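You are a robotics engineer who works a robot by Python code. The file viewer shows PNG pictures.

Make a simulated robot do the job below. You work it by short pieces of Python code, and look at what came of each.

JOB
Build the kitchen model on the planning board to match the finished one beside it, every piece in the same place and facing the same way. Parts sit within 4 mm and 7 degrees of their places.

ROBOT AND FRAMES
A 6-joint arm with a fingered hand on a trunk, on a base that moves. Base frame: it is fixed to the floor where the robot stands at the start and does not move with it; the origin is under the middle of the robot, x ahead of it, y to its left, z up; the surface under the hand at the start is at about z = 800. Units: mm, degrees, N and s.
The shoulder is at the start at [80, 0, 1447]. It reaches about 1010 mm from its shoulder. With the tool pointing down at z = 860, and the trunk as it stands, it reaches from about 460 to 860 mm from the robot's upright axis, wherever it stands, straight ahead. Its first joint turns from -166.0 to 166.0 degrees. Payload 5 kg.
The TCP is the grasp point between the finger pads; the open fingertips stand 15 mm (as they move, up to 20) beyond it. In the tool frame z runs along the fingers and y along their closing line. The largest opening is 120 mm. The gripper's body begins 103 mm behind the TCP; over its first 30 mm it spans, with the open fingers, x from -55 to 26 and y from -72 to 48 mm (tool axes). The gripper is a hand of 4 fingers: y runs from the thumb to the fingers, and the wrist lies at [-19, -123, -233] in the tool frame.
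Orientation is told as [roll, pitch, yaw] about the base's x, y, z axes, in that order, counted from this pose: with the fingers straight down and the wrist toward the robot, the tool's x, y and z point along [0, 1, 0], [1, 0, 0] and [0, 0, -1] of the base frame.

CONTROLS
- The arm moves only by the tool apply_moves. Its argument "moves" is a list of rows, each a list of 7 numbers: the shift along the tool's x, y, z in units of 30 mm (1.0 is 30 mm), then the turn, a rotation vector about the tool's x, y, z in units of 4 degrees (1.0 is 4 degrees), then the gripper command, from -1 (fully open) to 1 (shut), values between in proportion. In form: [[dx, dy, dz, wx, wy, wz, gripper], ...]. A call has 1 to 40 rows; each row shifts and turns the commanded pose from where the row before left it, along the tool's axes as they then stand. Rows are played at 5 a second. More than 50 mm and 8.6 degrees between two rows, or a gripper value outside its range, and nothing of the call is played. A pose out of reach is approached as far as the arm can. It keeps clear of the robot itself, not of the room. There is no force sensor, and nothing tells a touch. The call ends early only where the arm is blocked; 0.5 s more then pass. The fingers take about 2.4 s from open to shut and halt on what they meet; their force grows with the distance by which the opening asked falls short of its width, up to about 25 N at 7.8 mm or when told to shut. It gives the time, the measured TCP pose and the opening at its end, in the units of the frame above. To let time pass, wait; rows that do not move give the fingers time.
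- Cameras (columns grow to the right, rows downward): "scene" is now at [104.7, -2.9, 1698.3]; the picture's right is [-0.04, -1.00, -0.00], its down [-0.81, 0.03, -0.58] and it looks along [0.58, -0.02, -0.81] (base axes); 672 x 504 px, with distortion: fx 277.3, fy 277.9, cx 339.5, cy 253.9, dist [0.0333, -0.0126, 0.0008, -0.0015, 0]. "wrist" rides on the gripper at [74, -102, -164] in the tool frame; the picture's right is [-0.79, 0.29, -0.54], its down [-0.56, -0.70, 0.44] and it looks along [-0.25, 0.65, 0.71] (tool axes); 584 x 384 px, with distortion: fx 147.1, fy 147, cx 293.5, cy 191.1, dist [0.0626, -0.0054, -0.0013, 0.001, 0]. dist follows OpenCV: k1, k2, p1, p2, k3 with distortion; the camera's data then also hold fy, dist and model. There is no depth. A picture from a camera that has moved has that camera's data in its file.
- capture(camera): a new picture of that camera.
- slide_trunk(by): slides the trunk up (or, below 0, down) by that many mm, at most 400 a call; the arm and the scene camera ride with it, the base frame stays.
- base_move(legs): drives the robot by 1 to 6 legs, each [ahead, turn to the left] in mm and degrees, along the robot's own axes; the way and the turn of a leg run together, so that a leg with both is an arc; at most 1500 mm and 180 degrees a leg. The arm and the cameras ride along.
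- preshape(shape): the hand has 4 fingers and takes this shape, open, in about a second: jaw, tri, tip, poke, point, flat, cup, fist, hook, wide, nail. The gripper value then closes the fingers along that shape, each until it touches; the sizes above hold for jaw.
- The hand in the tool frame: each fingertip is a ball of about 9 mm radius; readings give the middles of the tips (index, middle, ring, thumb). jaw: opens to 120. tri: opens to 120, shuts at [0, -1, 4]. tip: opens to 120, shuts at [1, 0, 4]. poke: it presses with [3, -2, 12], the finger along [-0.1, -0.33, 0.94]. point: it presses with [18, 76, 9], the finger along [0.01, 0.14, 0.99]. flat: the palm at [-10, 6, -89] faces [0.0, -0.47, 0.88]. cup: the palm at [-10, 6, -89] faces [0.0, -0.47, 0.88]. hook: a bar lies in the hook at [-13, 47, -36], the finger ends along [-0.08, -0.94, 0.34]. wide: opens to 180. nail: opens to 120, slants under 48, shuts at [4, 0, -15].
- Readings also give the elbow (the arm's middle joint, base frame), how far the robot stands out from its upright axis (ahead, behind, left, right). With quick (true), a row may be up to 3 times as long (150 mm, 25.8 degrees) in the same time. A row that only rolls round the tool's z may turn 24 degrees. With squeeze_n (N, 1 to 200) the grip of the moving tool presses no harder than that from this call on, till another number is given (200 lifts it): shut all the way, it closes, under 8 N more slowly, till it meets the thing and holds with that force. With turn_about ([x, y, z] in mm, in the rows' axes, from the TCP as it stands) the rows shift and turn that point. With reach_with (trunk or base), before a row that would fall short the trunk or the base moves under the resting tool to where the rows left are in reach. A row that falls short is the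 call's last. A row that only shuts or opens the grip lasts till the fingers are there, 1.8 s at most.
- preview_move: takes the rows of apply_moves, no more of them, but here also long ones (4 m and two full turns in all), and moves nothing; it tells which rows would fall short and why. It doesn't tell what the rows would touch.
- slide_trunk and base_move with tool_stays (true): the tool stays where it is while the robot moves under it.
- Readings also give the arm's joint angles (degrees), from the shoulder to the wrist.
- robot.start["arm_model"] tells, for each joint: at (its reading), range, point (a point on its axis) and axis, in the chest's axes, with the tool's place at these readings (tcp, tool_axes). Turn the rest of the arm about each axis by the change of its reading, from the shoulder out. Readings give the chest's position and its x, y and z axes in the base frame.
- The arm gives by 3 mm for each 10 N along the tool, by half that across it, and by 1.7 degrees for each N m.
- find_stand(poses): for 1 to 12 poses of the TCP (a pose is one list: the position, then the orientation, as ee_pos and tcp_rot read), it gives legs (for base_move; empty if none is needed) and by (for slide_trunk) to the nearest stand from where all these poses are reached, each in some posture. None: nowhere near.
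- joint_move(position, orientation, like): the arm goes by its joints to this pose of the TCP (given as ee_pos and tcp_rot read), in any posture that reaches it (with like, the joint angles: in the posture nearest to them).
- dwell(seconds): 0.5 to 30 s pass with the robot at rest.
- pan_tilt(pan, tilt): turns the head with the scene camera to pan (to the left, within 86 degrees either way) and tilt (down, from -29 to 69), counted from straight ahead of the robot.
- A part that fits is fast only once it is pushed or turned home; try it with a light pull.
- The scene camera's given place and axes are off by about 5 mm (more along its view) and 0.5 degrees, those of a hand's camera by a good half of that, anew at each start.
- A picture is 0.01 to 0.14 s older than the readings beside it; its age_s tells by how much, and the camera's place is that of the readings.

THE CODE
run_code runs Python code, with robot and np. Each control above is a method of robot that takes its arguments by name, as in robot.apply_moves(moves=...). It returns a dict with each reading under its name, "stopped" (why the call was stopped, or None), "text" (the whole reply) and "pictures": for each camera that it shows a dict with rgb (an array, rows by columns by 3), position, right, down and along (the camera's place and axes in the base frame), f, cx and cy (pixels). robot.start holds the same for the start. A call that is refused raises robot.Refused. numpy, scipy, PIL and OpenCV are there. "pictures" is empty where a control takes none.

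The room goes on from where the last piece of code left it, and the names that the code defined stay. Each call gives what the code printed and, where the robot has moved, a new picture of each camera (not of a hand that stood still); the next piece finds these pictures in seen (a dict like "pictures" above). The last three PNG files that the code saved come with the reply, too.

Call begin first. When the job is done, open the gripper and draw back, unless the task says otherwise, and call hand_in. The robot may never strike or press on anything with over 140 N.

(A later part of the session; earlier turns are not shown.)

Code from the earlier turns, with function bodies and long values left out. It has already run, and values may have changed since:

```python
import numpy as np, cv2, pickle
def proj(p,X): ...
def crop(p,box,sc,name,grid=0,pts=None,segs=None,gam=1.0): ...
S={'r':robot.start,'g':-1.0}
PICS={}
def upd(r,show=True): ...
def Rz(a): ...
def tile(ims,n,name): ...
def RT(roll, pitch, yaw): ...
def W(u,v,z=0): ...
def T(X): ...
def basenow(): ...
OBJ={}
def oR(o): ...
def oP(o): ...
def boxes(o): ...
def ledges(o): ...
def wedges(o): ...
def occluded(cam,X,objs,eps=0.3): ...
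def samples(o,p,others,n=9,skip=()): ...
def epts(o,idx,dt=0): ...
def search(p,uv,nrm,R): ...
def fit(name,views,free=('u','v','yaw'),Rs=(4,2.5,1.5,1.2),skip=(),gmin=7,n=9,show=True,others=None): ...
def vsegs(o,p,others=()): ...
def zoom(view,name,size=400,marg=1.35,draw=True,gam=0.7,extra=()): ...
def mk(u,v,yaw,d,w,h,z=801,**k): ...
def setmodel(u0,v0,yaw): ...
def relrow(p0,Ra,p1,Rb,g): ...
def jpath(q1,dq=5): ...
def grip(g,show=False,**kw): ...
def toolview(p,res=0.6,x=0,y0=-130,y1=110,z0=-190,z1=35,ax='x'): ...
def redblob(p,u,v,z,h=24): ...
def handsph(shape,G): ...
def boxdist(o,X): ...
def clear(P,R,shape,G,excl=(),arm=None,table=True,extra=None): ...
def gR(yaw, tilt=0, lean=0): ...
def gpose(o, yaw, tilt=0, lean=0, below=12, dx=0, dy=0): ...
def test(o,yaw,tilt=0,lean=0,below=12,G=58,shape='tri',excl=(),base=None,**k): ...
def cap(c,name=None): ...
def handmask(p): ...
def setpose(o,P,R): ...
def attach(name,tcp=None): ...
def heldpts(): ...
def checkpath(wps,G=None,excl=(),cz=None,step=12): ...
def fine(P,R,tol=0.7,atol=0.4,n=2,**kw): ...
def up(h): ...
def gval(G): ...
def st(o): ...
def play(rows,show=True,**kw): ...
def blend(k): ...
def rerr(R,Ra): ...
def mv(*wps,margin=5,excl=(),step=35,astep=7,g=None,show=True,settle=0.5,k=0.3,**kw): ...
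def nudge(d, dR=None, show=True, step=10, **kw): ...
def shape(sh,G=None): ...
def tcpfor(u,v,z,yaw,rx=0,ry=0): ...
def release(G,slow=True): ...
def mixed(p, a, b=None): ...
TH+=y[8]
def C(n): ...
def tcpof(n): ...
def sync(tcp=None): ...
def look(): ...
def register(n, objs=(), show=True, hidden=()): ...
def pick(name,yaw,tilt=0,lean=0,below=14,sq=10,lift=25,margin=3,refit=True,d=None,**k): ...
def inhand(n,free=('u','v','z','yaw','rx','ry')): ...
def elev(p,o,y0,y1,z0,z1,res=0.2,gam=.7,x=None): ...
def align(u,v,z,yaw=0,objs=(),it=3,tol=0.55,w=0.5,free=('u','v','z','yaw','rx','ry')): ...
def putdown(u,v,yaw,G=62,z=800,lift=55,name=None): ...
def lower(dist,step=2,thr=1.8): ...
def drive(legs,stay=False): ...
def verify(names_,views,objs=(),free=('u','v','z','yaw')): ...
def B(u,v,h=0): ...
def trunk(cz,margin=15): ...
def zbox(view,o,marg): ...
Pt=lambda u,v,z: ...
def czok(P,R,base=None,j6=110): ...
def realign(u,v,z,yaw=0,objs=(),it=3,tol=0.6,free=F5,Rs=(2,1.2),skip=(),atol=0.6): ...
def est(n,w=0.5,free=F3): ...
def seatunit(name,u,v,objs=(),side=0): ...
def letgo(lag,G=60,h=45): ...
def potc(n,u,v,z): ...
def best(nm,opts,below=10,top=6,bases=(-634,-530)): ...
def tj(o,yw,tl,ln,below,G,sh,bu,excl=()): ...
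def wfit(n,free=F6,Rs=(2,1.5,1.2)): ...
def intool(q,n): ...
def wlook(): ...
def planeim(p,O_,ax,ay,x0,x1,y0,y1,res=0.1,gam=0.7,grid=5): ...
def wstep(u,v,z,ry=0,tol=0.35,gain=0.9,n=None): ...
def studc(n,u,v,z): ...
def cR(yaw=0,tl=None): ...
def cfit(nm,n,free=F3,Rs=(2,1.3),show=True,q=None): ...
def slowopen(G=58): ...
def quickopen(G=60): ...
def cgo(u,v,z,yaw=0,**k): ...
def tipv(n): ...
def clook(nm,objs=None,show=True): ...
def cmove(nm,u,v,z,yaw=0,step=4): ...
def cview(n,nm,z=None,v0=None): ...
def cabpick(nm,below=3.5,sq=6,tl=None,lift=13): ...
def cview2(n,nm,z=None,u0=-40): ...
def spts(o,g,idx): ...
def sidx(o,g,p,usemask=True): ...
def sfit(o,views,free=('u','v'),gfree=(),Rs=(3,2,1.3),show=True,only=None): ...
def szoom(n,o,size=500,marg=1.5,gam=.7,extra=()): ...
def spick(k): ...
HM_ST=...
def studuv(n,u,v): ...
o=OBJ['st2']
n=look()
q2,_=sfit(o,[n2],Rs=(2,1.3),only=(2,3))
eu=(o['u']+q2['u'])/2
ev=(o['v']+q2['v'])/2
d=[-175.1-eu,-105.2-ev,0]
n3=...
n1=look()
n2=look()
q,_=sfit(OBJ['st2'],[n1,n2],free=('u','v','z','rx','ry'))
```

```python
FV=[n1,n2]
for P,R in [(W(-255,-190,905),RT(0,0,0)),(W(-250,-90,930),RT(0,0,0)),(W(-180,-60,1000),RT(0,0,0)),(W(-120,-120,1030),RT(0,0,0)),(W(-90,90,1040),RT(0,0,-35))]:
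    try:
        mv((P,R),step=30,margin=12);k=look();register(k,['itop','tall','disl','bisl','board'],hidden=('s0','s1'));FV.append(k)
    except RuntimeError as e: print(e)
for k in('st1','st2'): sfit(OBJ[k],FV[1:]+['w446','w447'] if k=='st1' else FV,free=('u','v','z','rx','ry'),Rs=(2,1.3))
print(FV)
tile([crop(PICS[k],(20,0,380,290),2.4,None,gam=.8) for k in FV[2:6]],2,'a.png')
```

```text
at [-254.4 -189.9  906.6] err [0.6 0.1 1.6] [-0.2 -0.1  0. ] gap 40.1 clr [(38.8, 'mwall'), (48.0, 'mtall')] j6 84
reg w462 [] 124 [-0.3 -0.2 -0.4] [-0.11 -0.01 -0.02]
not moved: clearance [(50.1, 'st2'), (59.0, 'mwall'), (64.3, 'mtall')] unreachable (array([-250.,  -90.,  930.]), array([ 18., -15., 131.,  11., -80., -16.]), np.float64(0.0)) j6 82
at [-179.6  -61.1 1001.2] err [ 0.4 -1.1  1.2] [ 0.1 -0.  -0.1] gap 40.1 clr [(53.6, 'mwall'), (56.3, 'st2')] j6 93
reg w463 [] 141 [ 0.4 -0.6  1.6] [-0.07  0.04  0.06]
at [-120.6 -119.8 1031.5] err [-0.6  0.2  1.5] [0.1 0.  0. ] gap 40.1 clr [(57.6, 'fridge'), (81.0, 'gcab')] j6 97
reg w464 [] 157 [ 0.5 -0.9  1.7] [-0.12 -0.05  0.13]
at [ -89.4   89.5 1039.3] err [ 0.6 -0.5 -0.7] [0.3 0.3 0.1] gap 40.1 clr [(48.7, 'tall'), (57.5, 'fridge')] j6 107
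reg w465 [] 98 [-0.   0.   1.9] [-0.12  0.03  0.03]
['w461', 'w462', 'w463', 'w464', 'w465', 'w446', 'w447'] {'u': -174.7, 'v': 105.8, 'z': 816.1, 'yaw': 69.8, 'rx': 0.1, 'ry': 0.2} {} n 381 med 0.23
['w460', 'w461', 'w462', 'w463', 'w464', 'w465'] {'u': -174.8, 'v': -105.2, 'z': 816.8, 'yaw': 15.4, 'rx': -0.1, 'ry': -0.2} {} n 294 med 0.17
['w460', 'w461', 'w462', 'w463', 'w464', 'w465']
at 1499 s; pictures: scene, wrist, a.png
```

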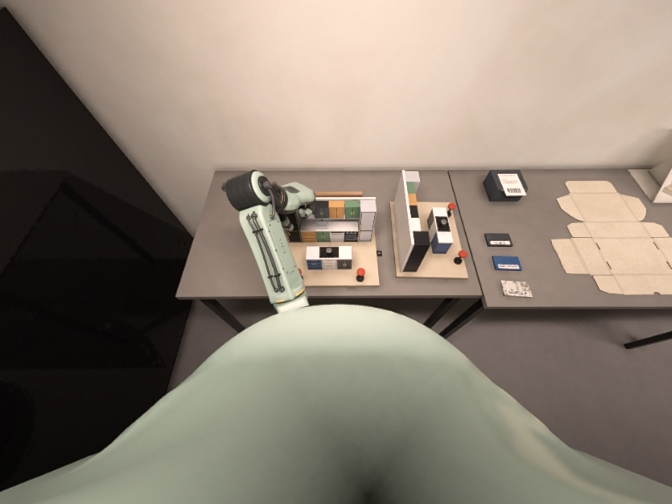

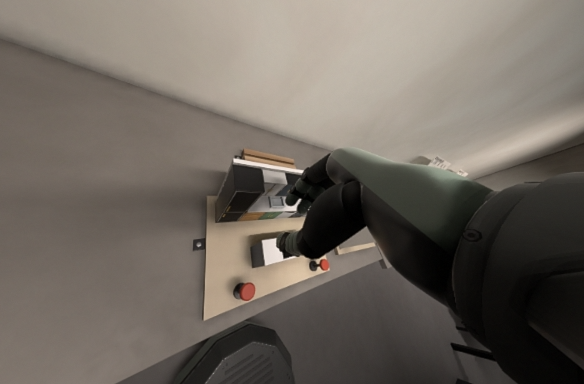

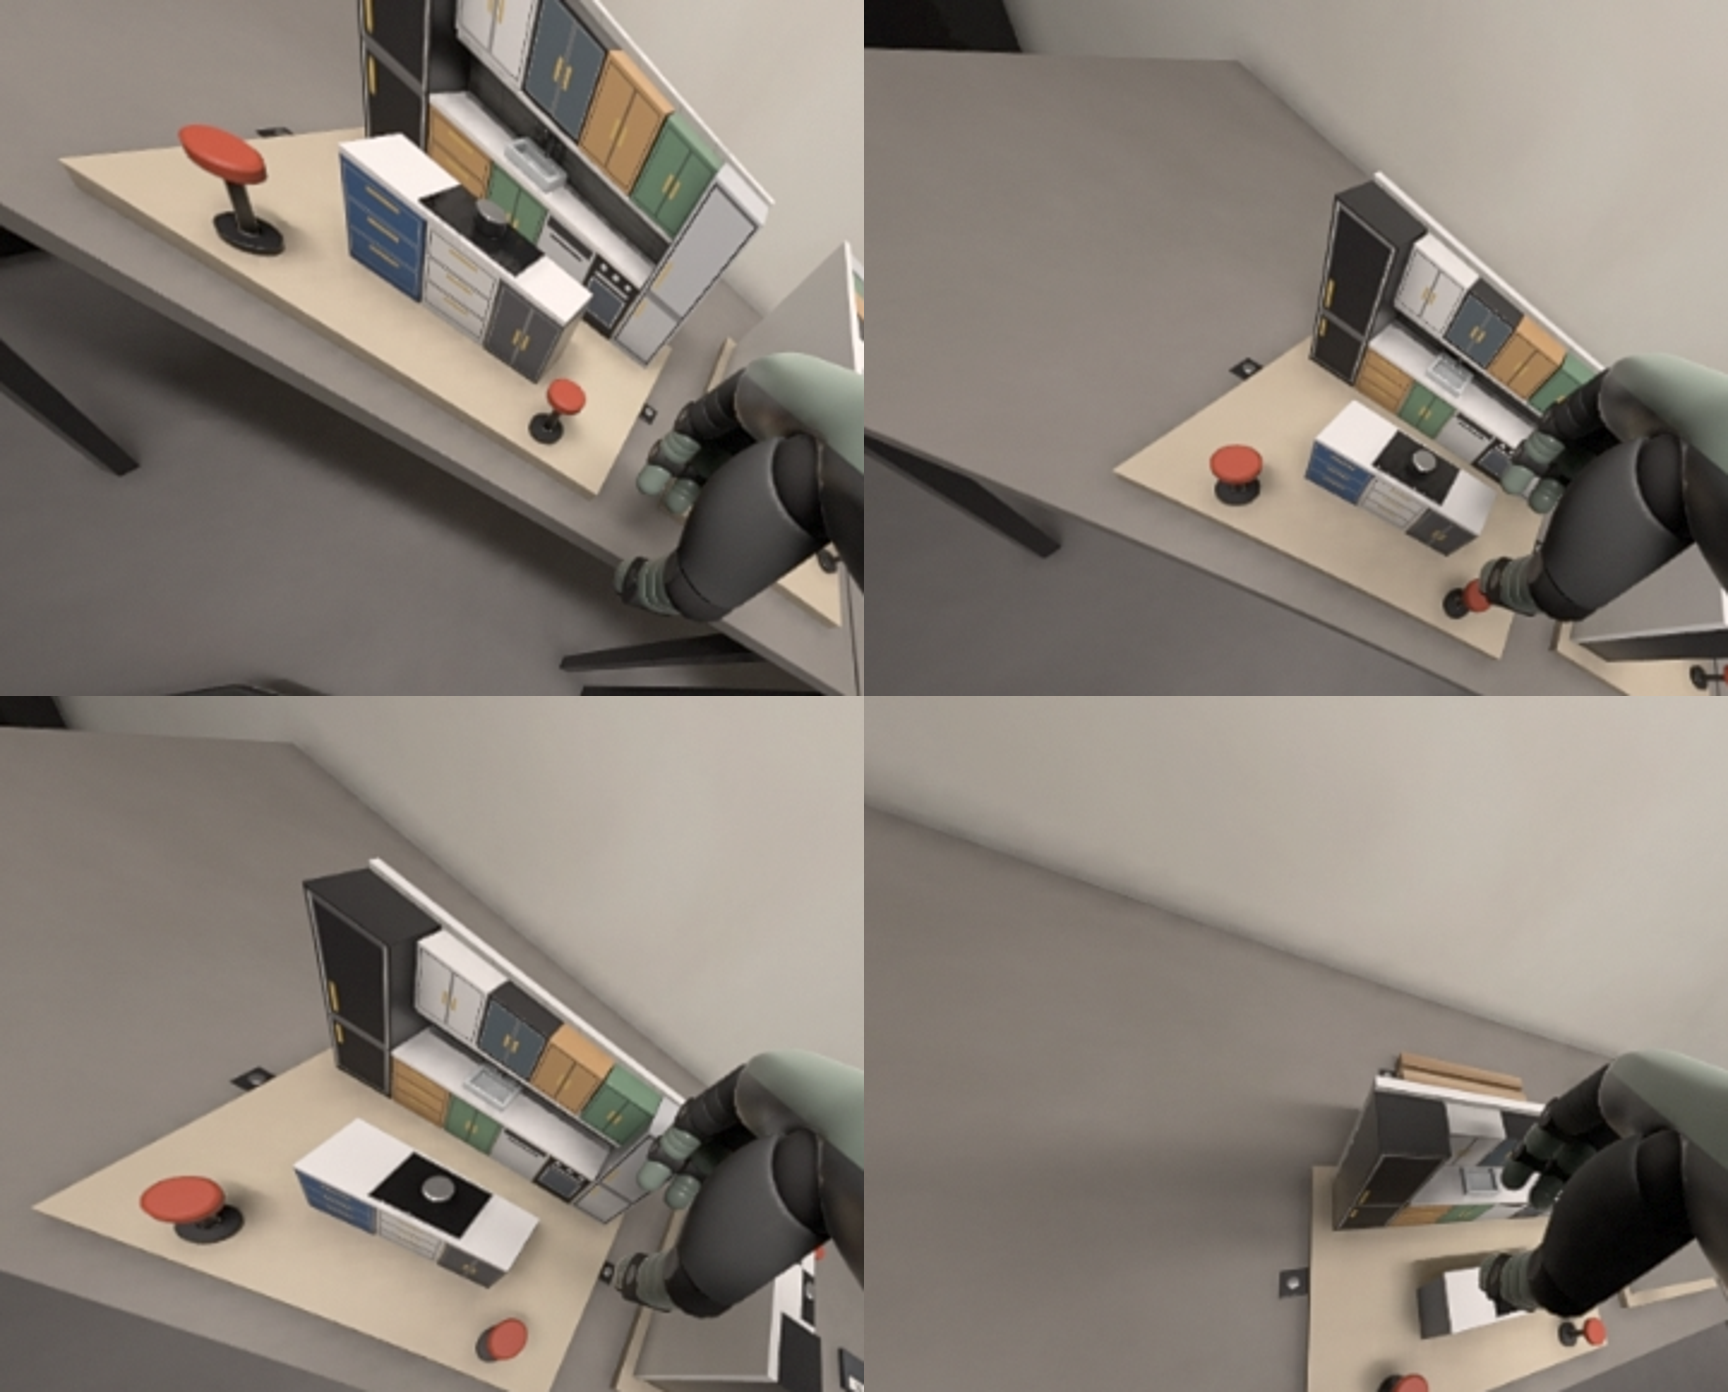

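```python
VV=['w459','w461','w462','w463','w464','w465','w435','w436']
register('w459',['itop','tall','disl','board'],hidden=('s0','s1'),show=False)
for k in('tall','obase','gbase','dish','oven','fridge','top','wall','wcab','dcab','ocab','gcab','bisl','wisl','disl','itop','hob'):
    q=dict(OBJ[k]);fit(q,VV,('u','v','z','yaw'),Rs=(1.5,1.2),n=13,show=False,others=[b for kk,b in OBJ.items() if kk not in(k,'pot')]);print(k,[round(q[a],1) for a in('u','v','z','yaw')],end=' | ')
Z=np.array([0,0,1.])
Rm=Rz(TH+88.4);Om=W(0.3,-285,0)
ims=[planeim(C('w462'),W(-24.5,0,0),Rz(TH)@[0,-1,0],Z,-165,165,805,1010,res=0.42,grid=20),planeim(C('w2'),Om+Rm@[-24,0,0],Rm@[0,-1,0],Z,-165,165,805,1010,res=0.42,grid=20),
     planeim(C('w462'),W(-139.4,0,0),Rz(TH)@[0,-1,0],Z,-165,165,790,995,res=0.42,grid=20),planeim(C('w2'),Om+Rm@[-139,0,0],Rm@[0,-1,0],Z,-165,165,790,995,res=0.42,grid=20),
     planeim(C('w464'),W(-24.5,0,0),Rz(TH)@[0,-1,0],Z,-165,165,805,1010,res=0.42,grid=20),planeim(C('w1'),Om+Rm@[-24,0,0],Rm@[0,-1,0],Z,-165,165,805,1010,res=0.42,grid=20)]
tile(ims,2,'a.png')
```

```text
tall [-1.1, 127.7, 816.3, 0.9] | obase [0.0, 77.4, 816.3, 0.4] | gbase [-1.4, 25.9, 816.0, 3.8] | dish [-1.0, -25.6, 815.5, 1.4] | oven [-0.8, -76.0, 815.4, 0.5] | fridge [-0.3, -127.3, 816.3, -0.3] | top [-1.2, 0.7, 886.7, 0.0] | wall [28.0, -0.7, 805.2, -0.1] | wcab [9.3, 75.6, 932.7, 0.8] | dcab [9.7, 25.1, 932.3, 0.3] | ocab [9.4, -25.2, 932.3, 0.5] | gcab [9.9, -77.2, 932.0, 0.6] | bisl [-115.5, 51.2, 810.0, 1.6] | wisl [-115.4, 0.1, 812.8, 0.3] | disl [-115.5, -50.7, 810.8, 0.4] | itop [-114.8, 0.6, 886.5, 0.3] | hob [-114.2, 0.5, 892.5, 0.8] |
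at 1499 s; pictures: a.png
```

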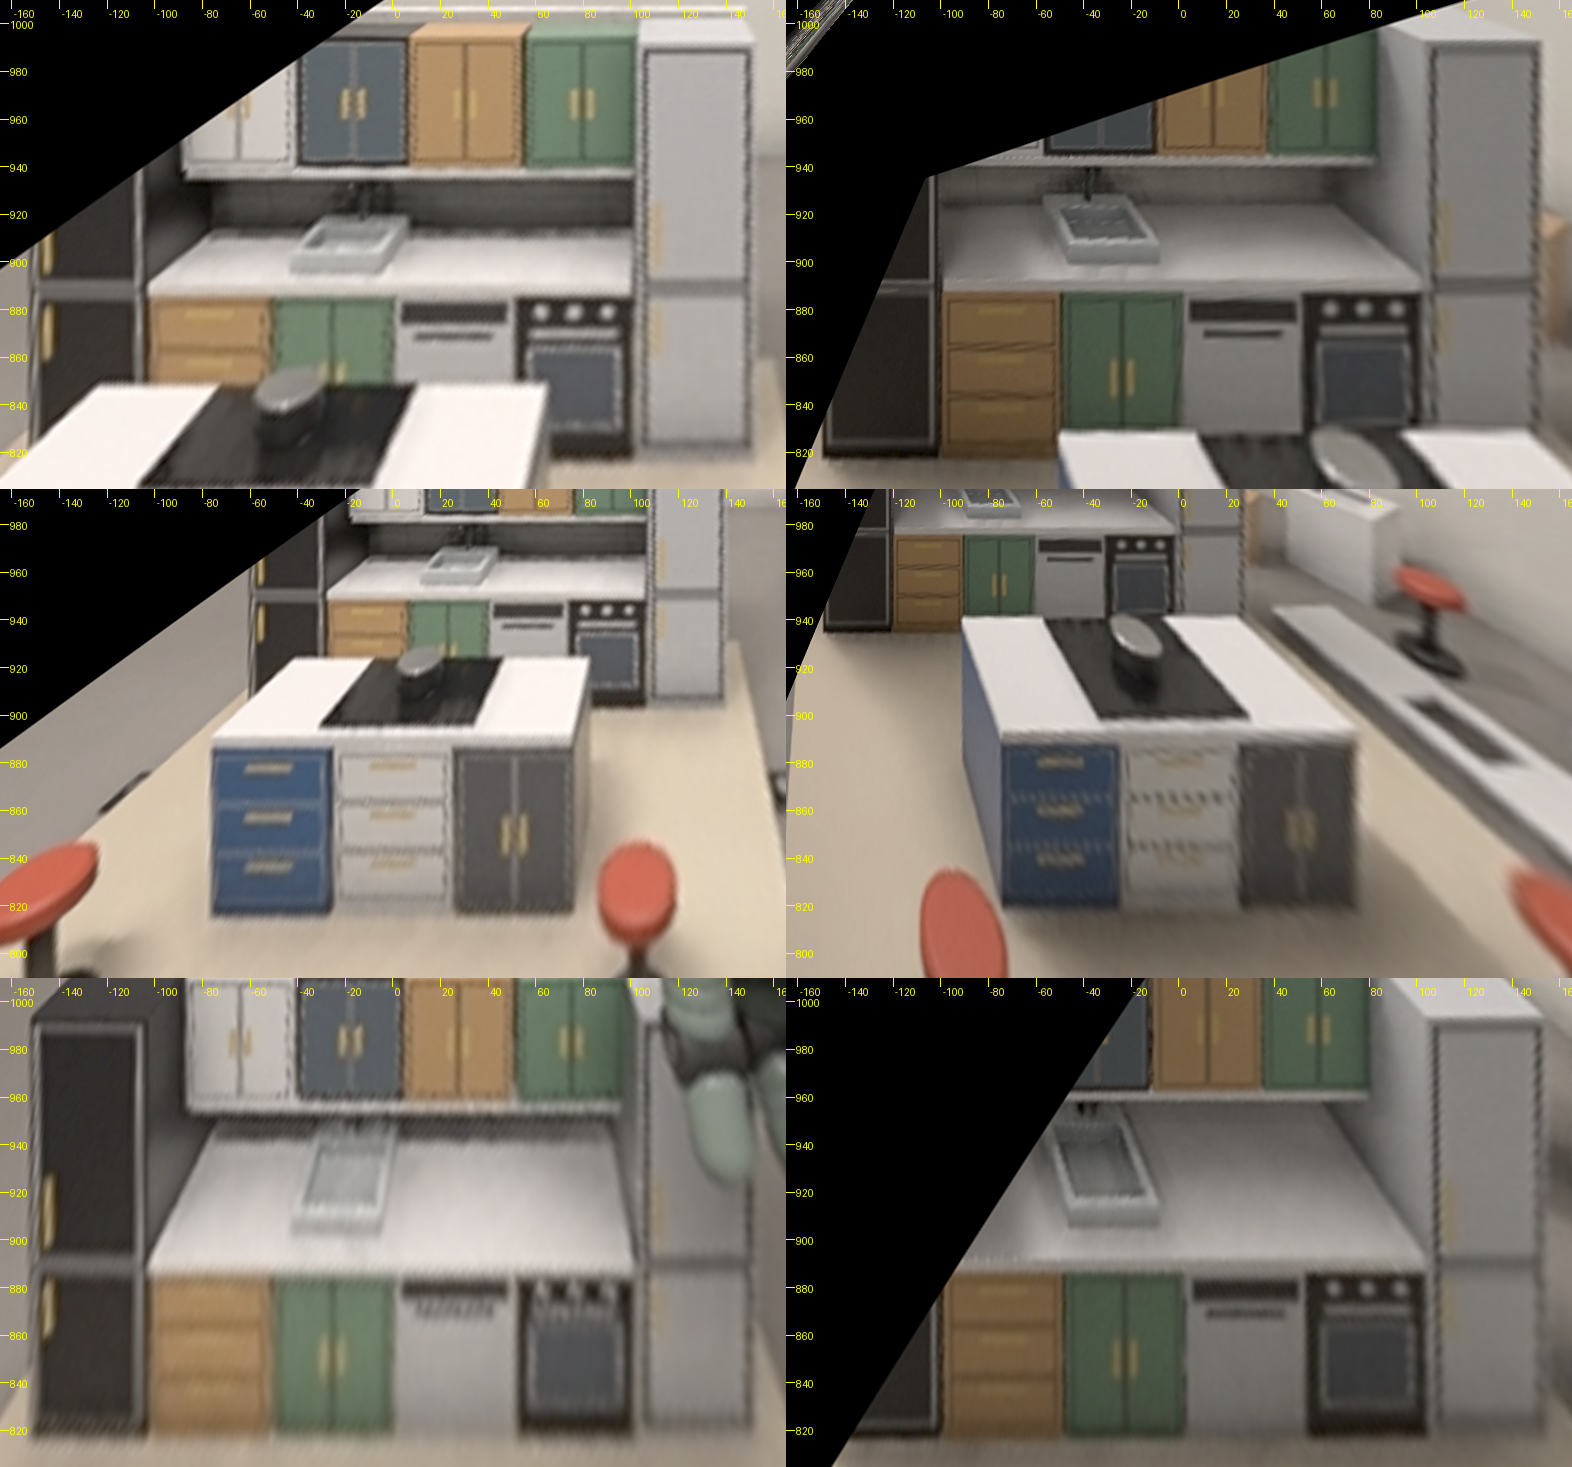

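```python
trunk(1540)
mv((W(-130,60,1110),RT(0,0,0)),step=30)
grip(-1);upd(robot.dwell(seconds=1),False)
drive([[-200,0]])
mv(W(-330,250,1110),step=30)
upd(robot.dwell(seconds=3),False)
upd(robot.pan_tilt(pan=-8,tilt=48),False)
p=cap('scene','sfin');uv=proj(C('sfin'),W(-30,-130,870));print(uv,S['r']['finger_gap'])
crop(p,(int(uv[0])-130,int(uv[1])-85,int(uv[0])+130,int(uv[1])+85),5,'a.png')
```

```text
at [-130.5   62.1 1111. ] err [-0.5  2.1  1. ] [-0.3 -0.2 -0.3] gap 40.1 clr [(58.4, 'tall'), (71.7, 'wcab')] j6 97
base [-890.  -32. 1535.] 0.0 None tcp [-329.   62. 1110.]
at [-328.9  250.1 1110.7] err [1.1 0.1 0.7] [-0. -0. -0.] gap 115.0 clr [(235.7, 'pot'), (237.3, 'itop')] j6 98
[335.35566602 267.14019166] 115.0
at 1519 s; pictures: scene, wrist, a.png
```

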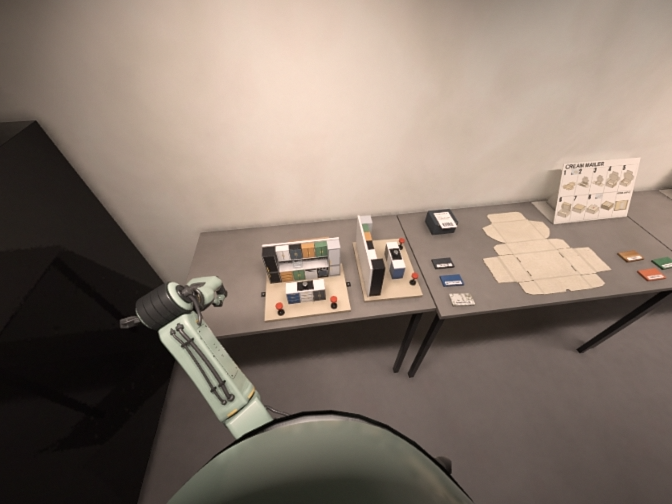

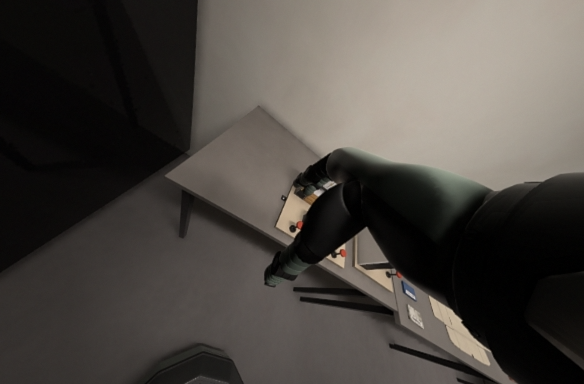

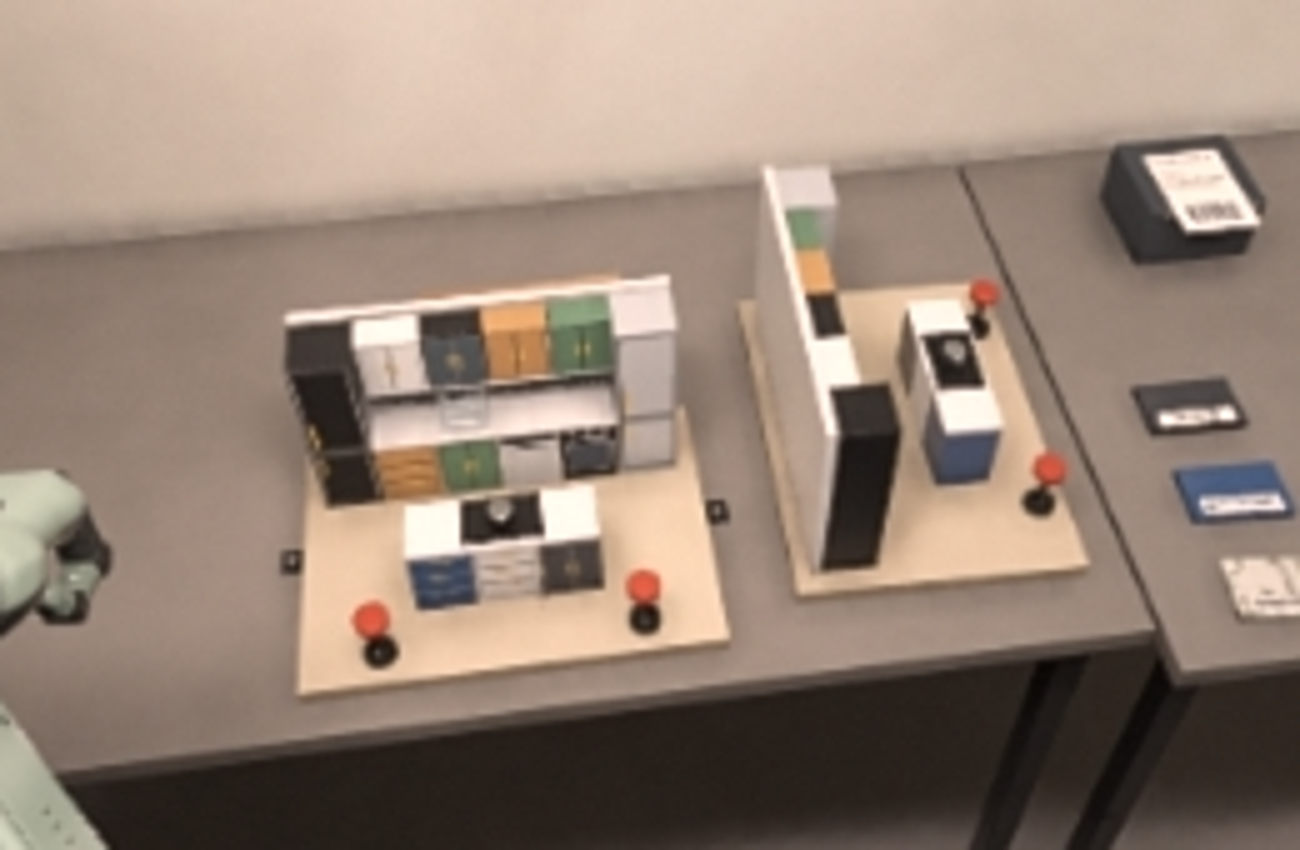

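Request:
hand_in()

```text
Handed in.
```

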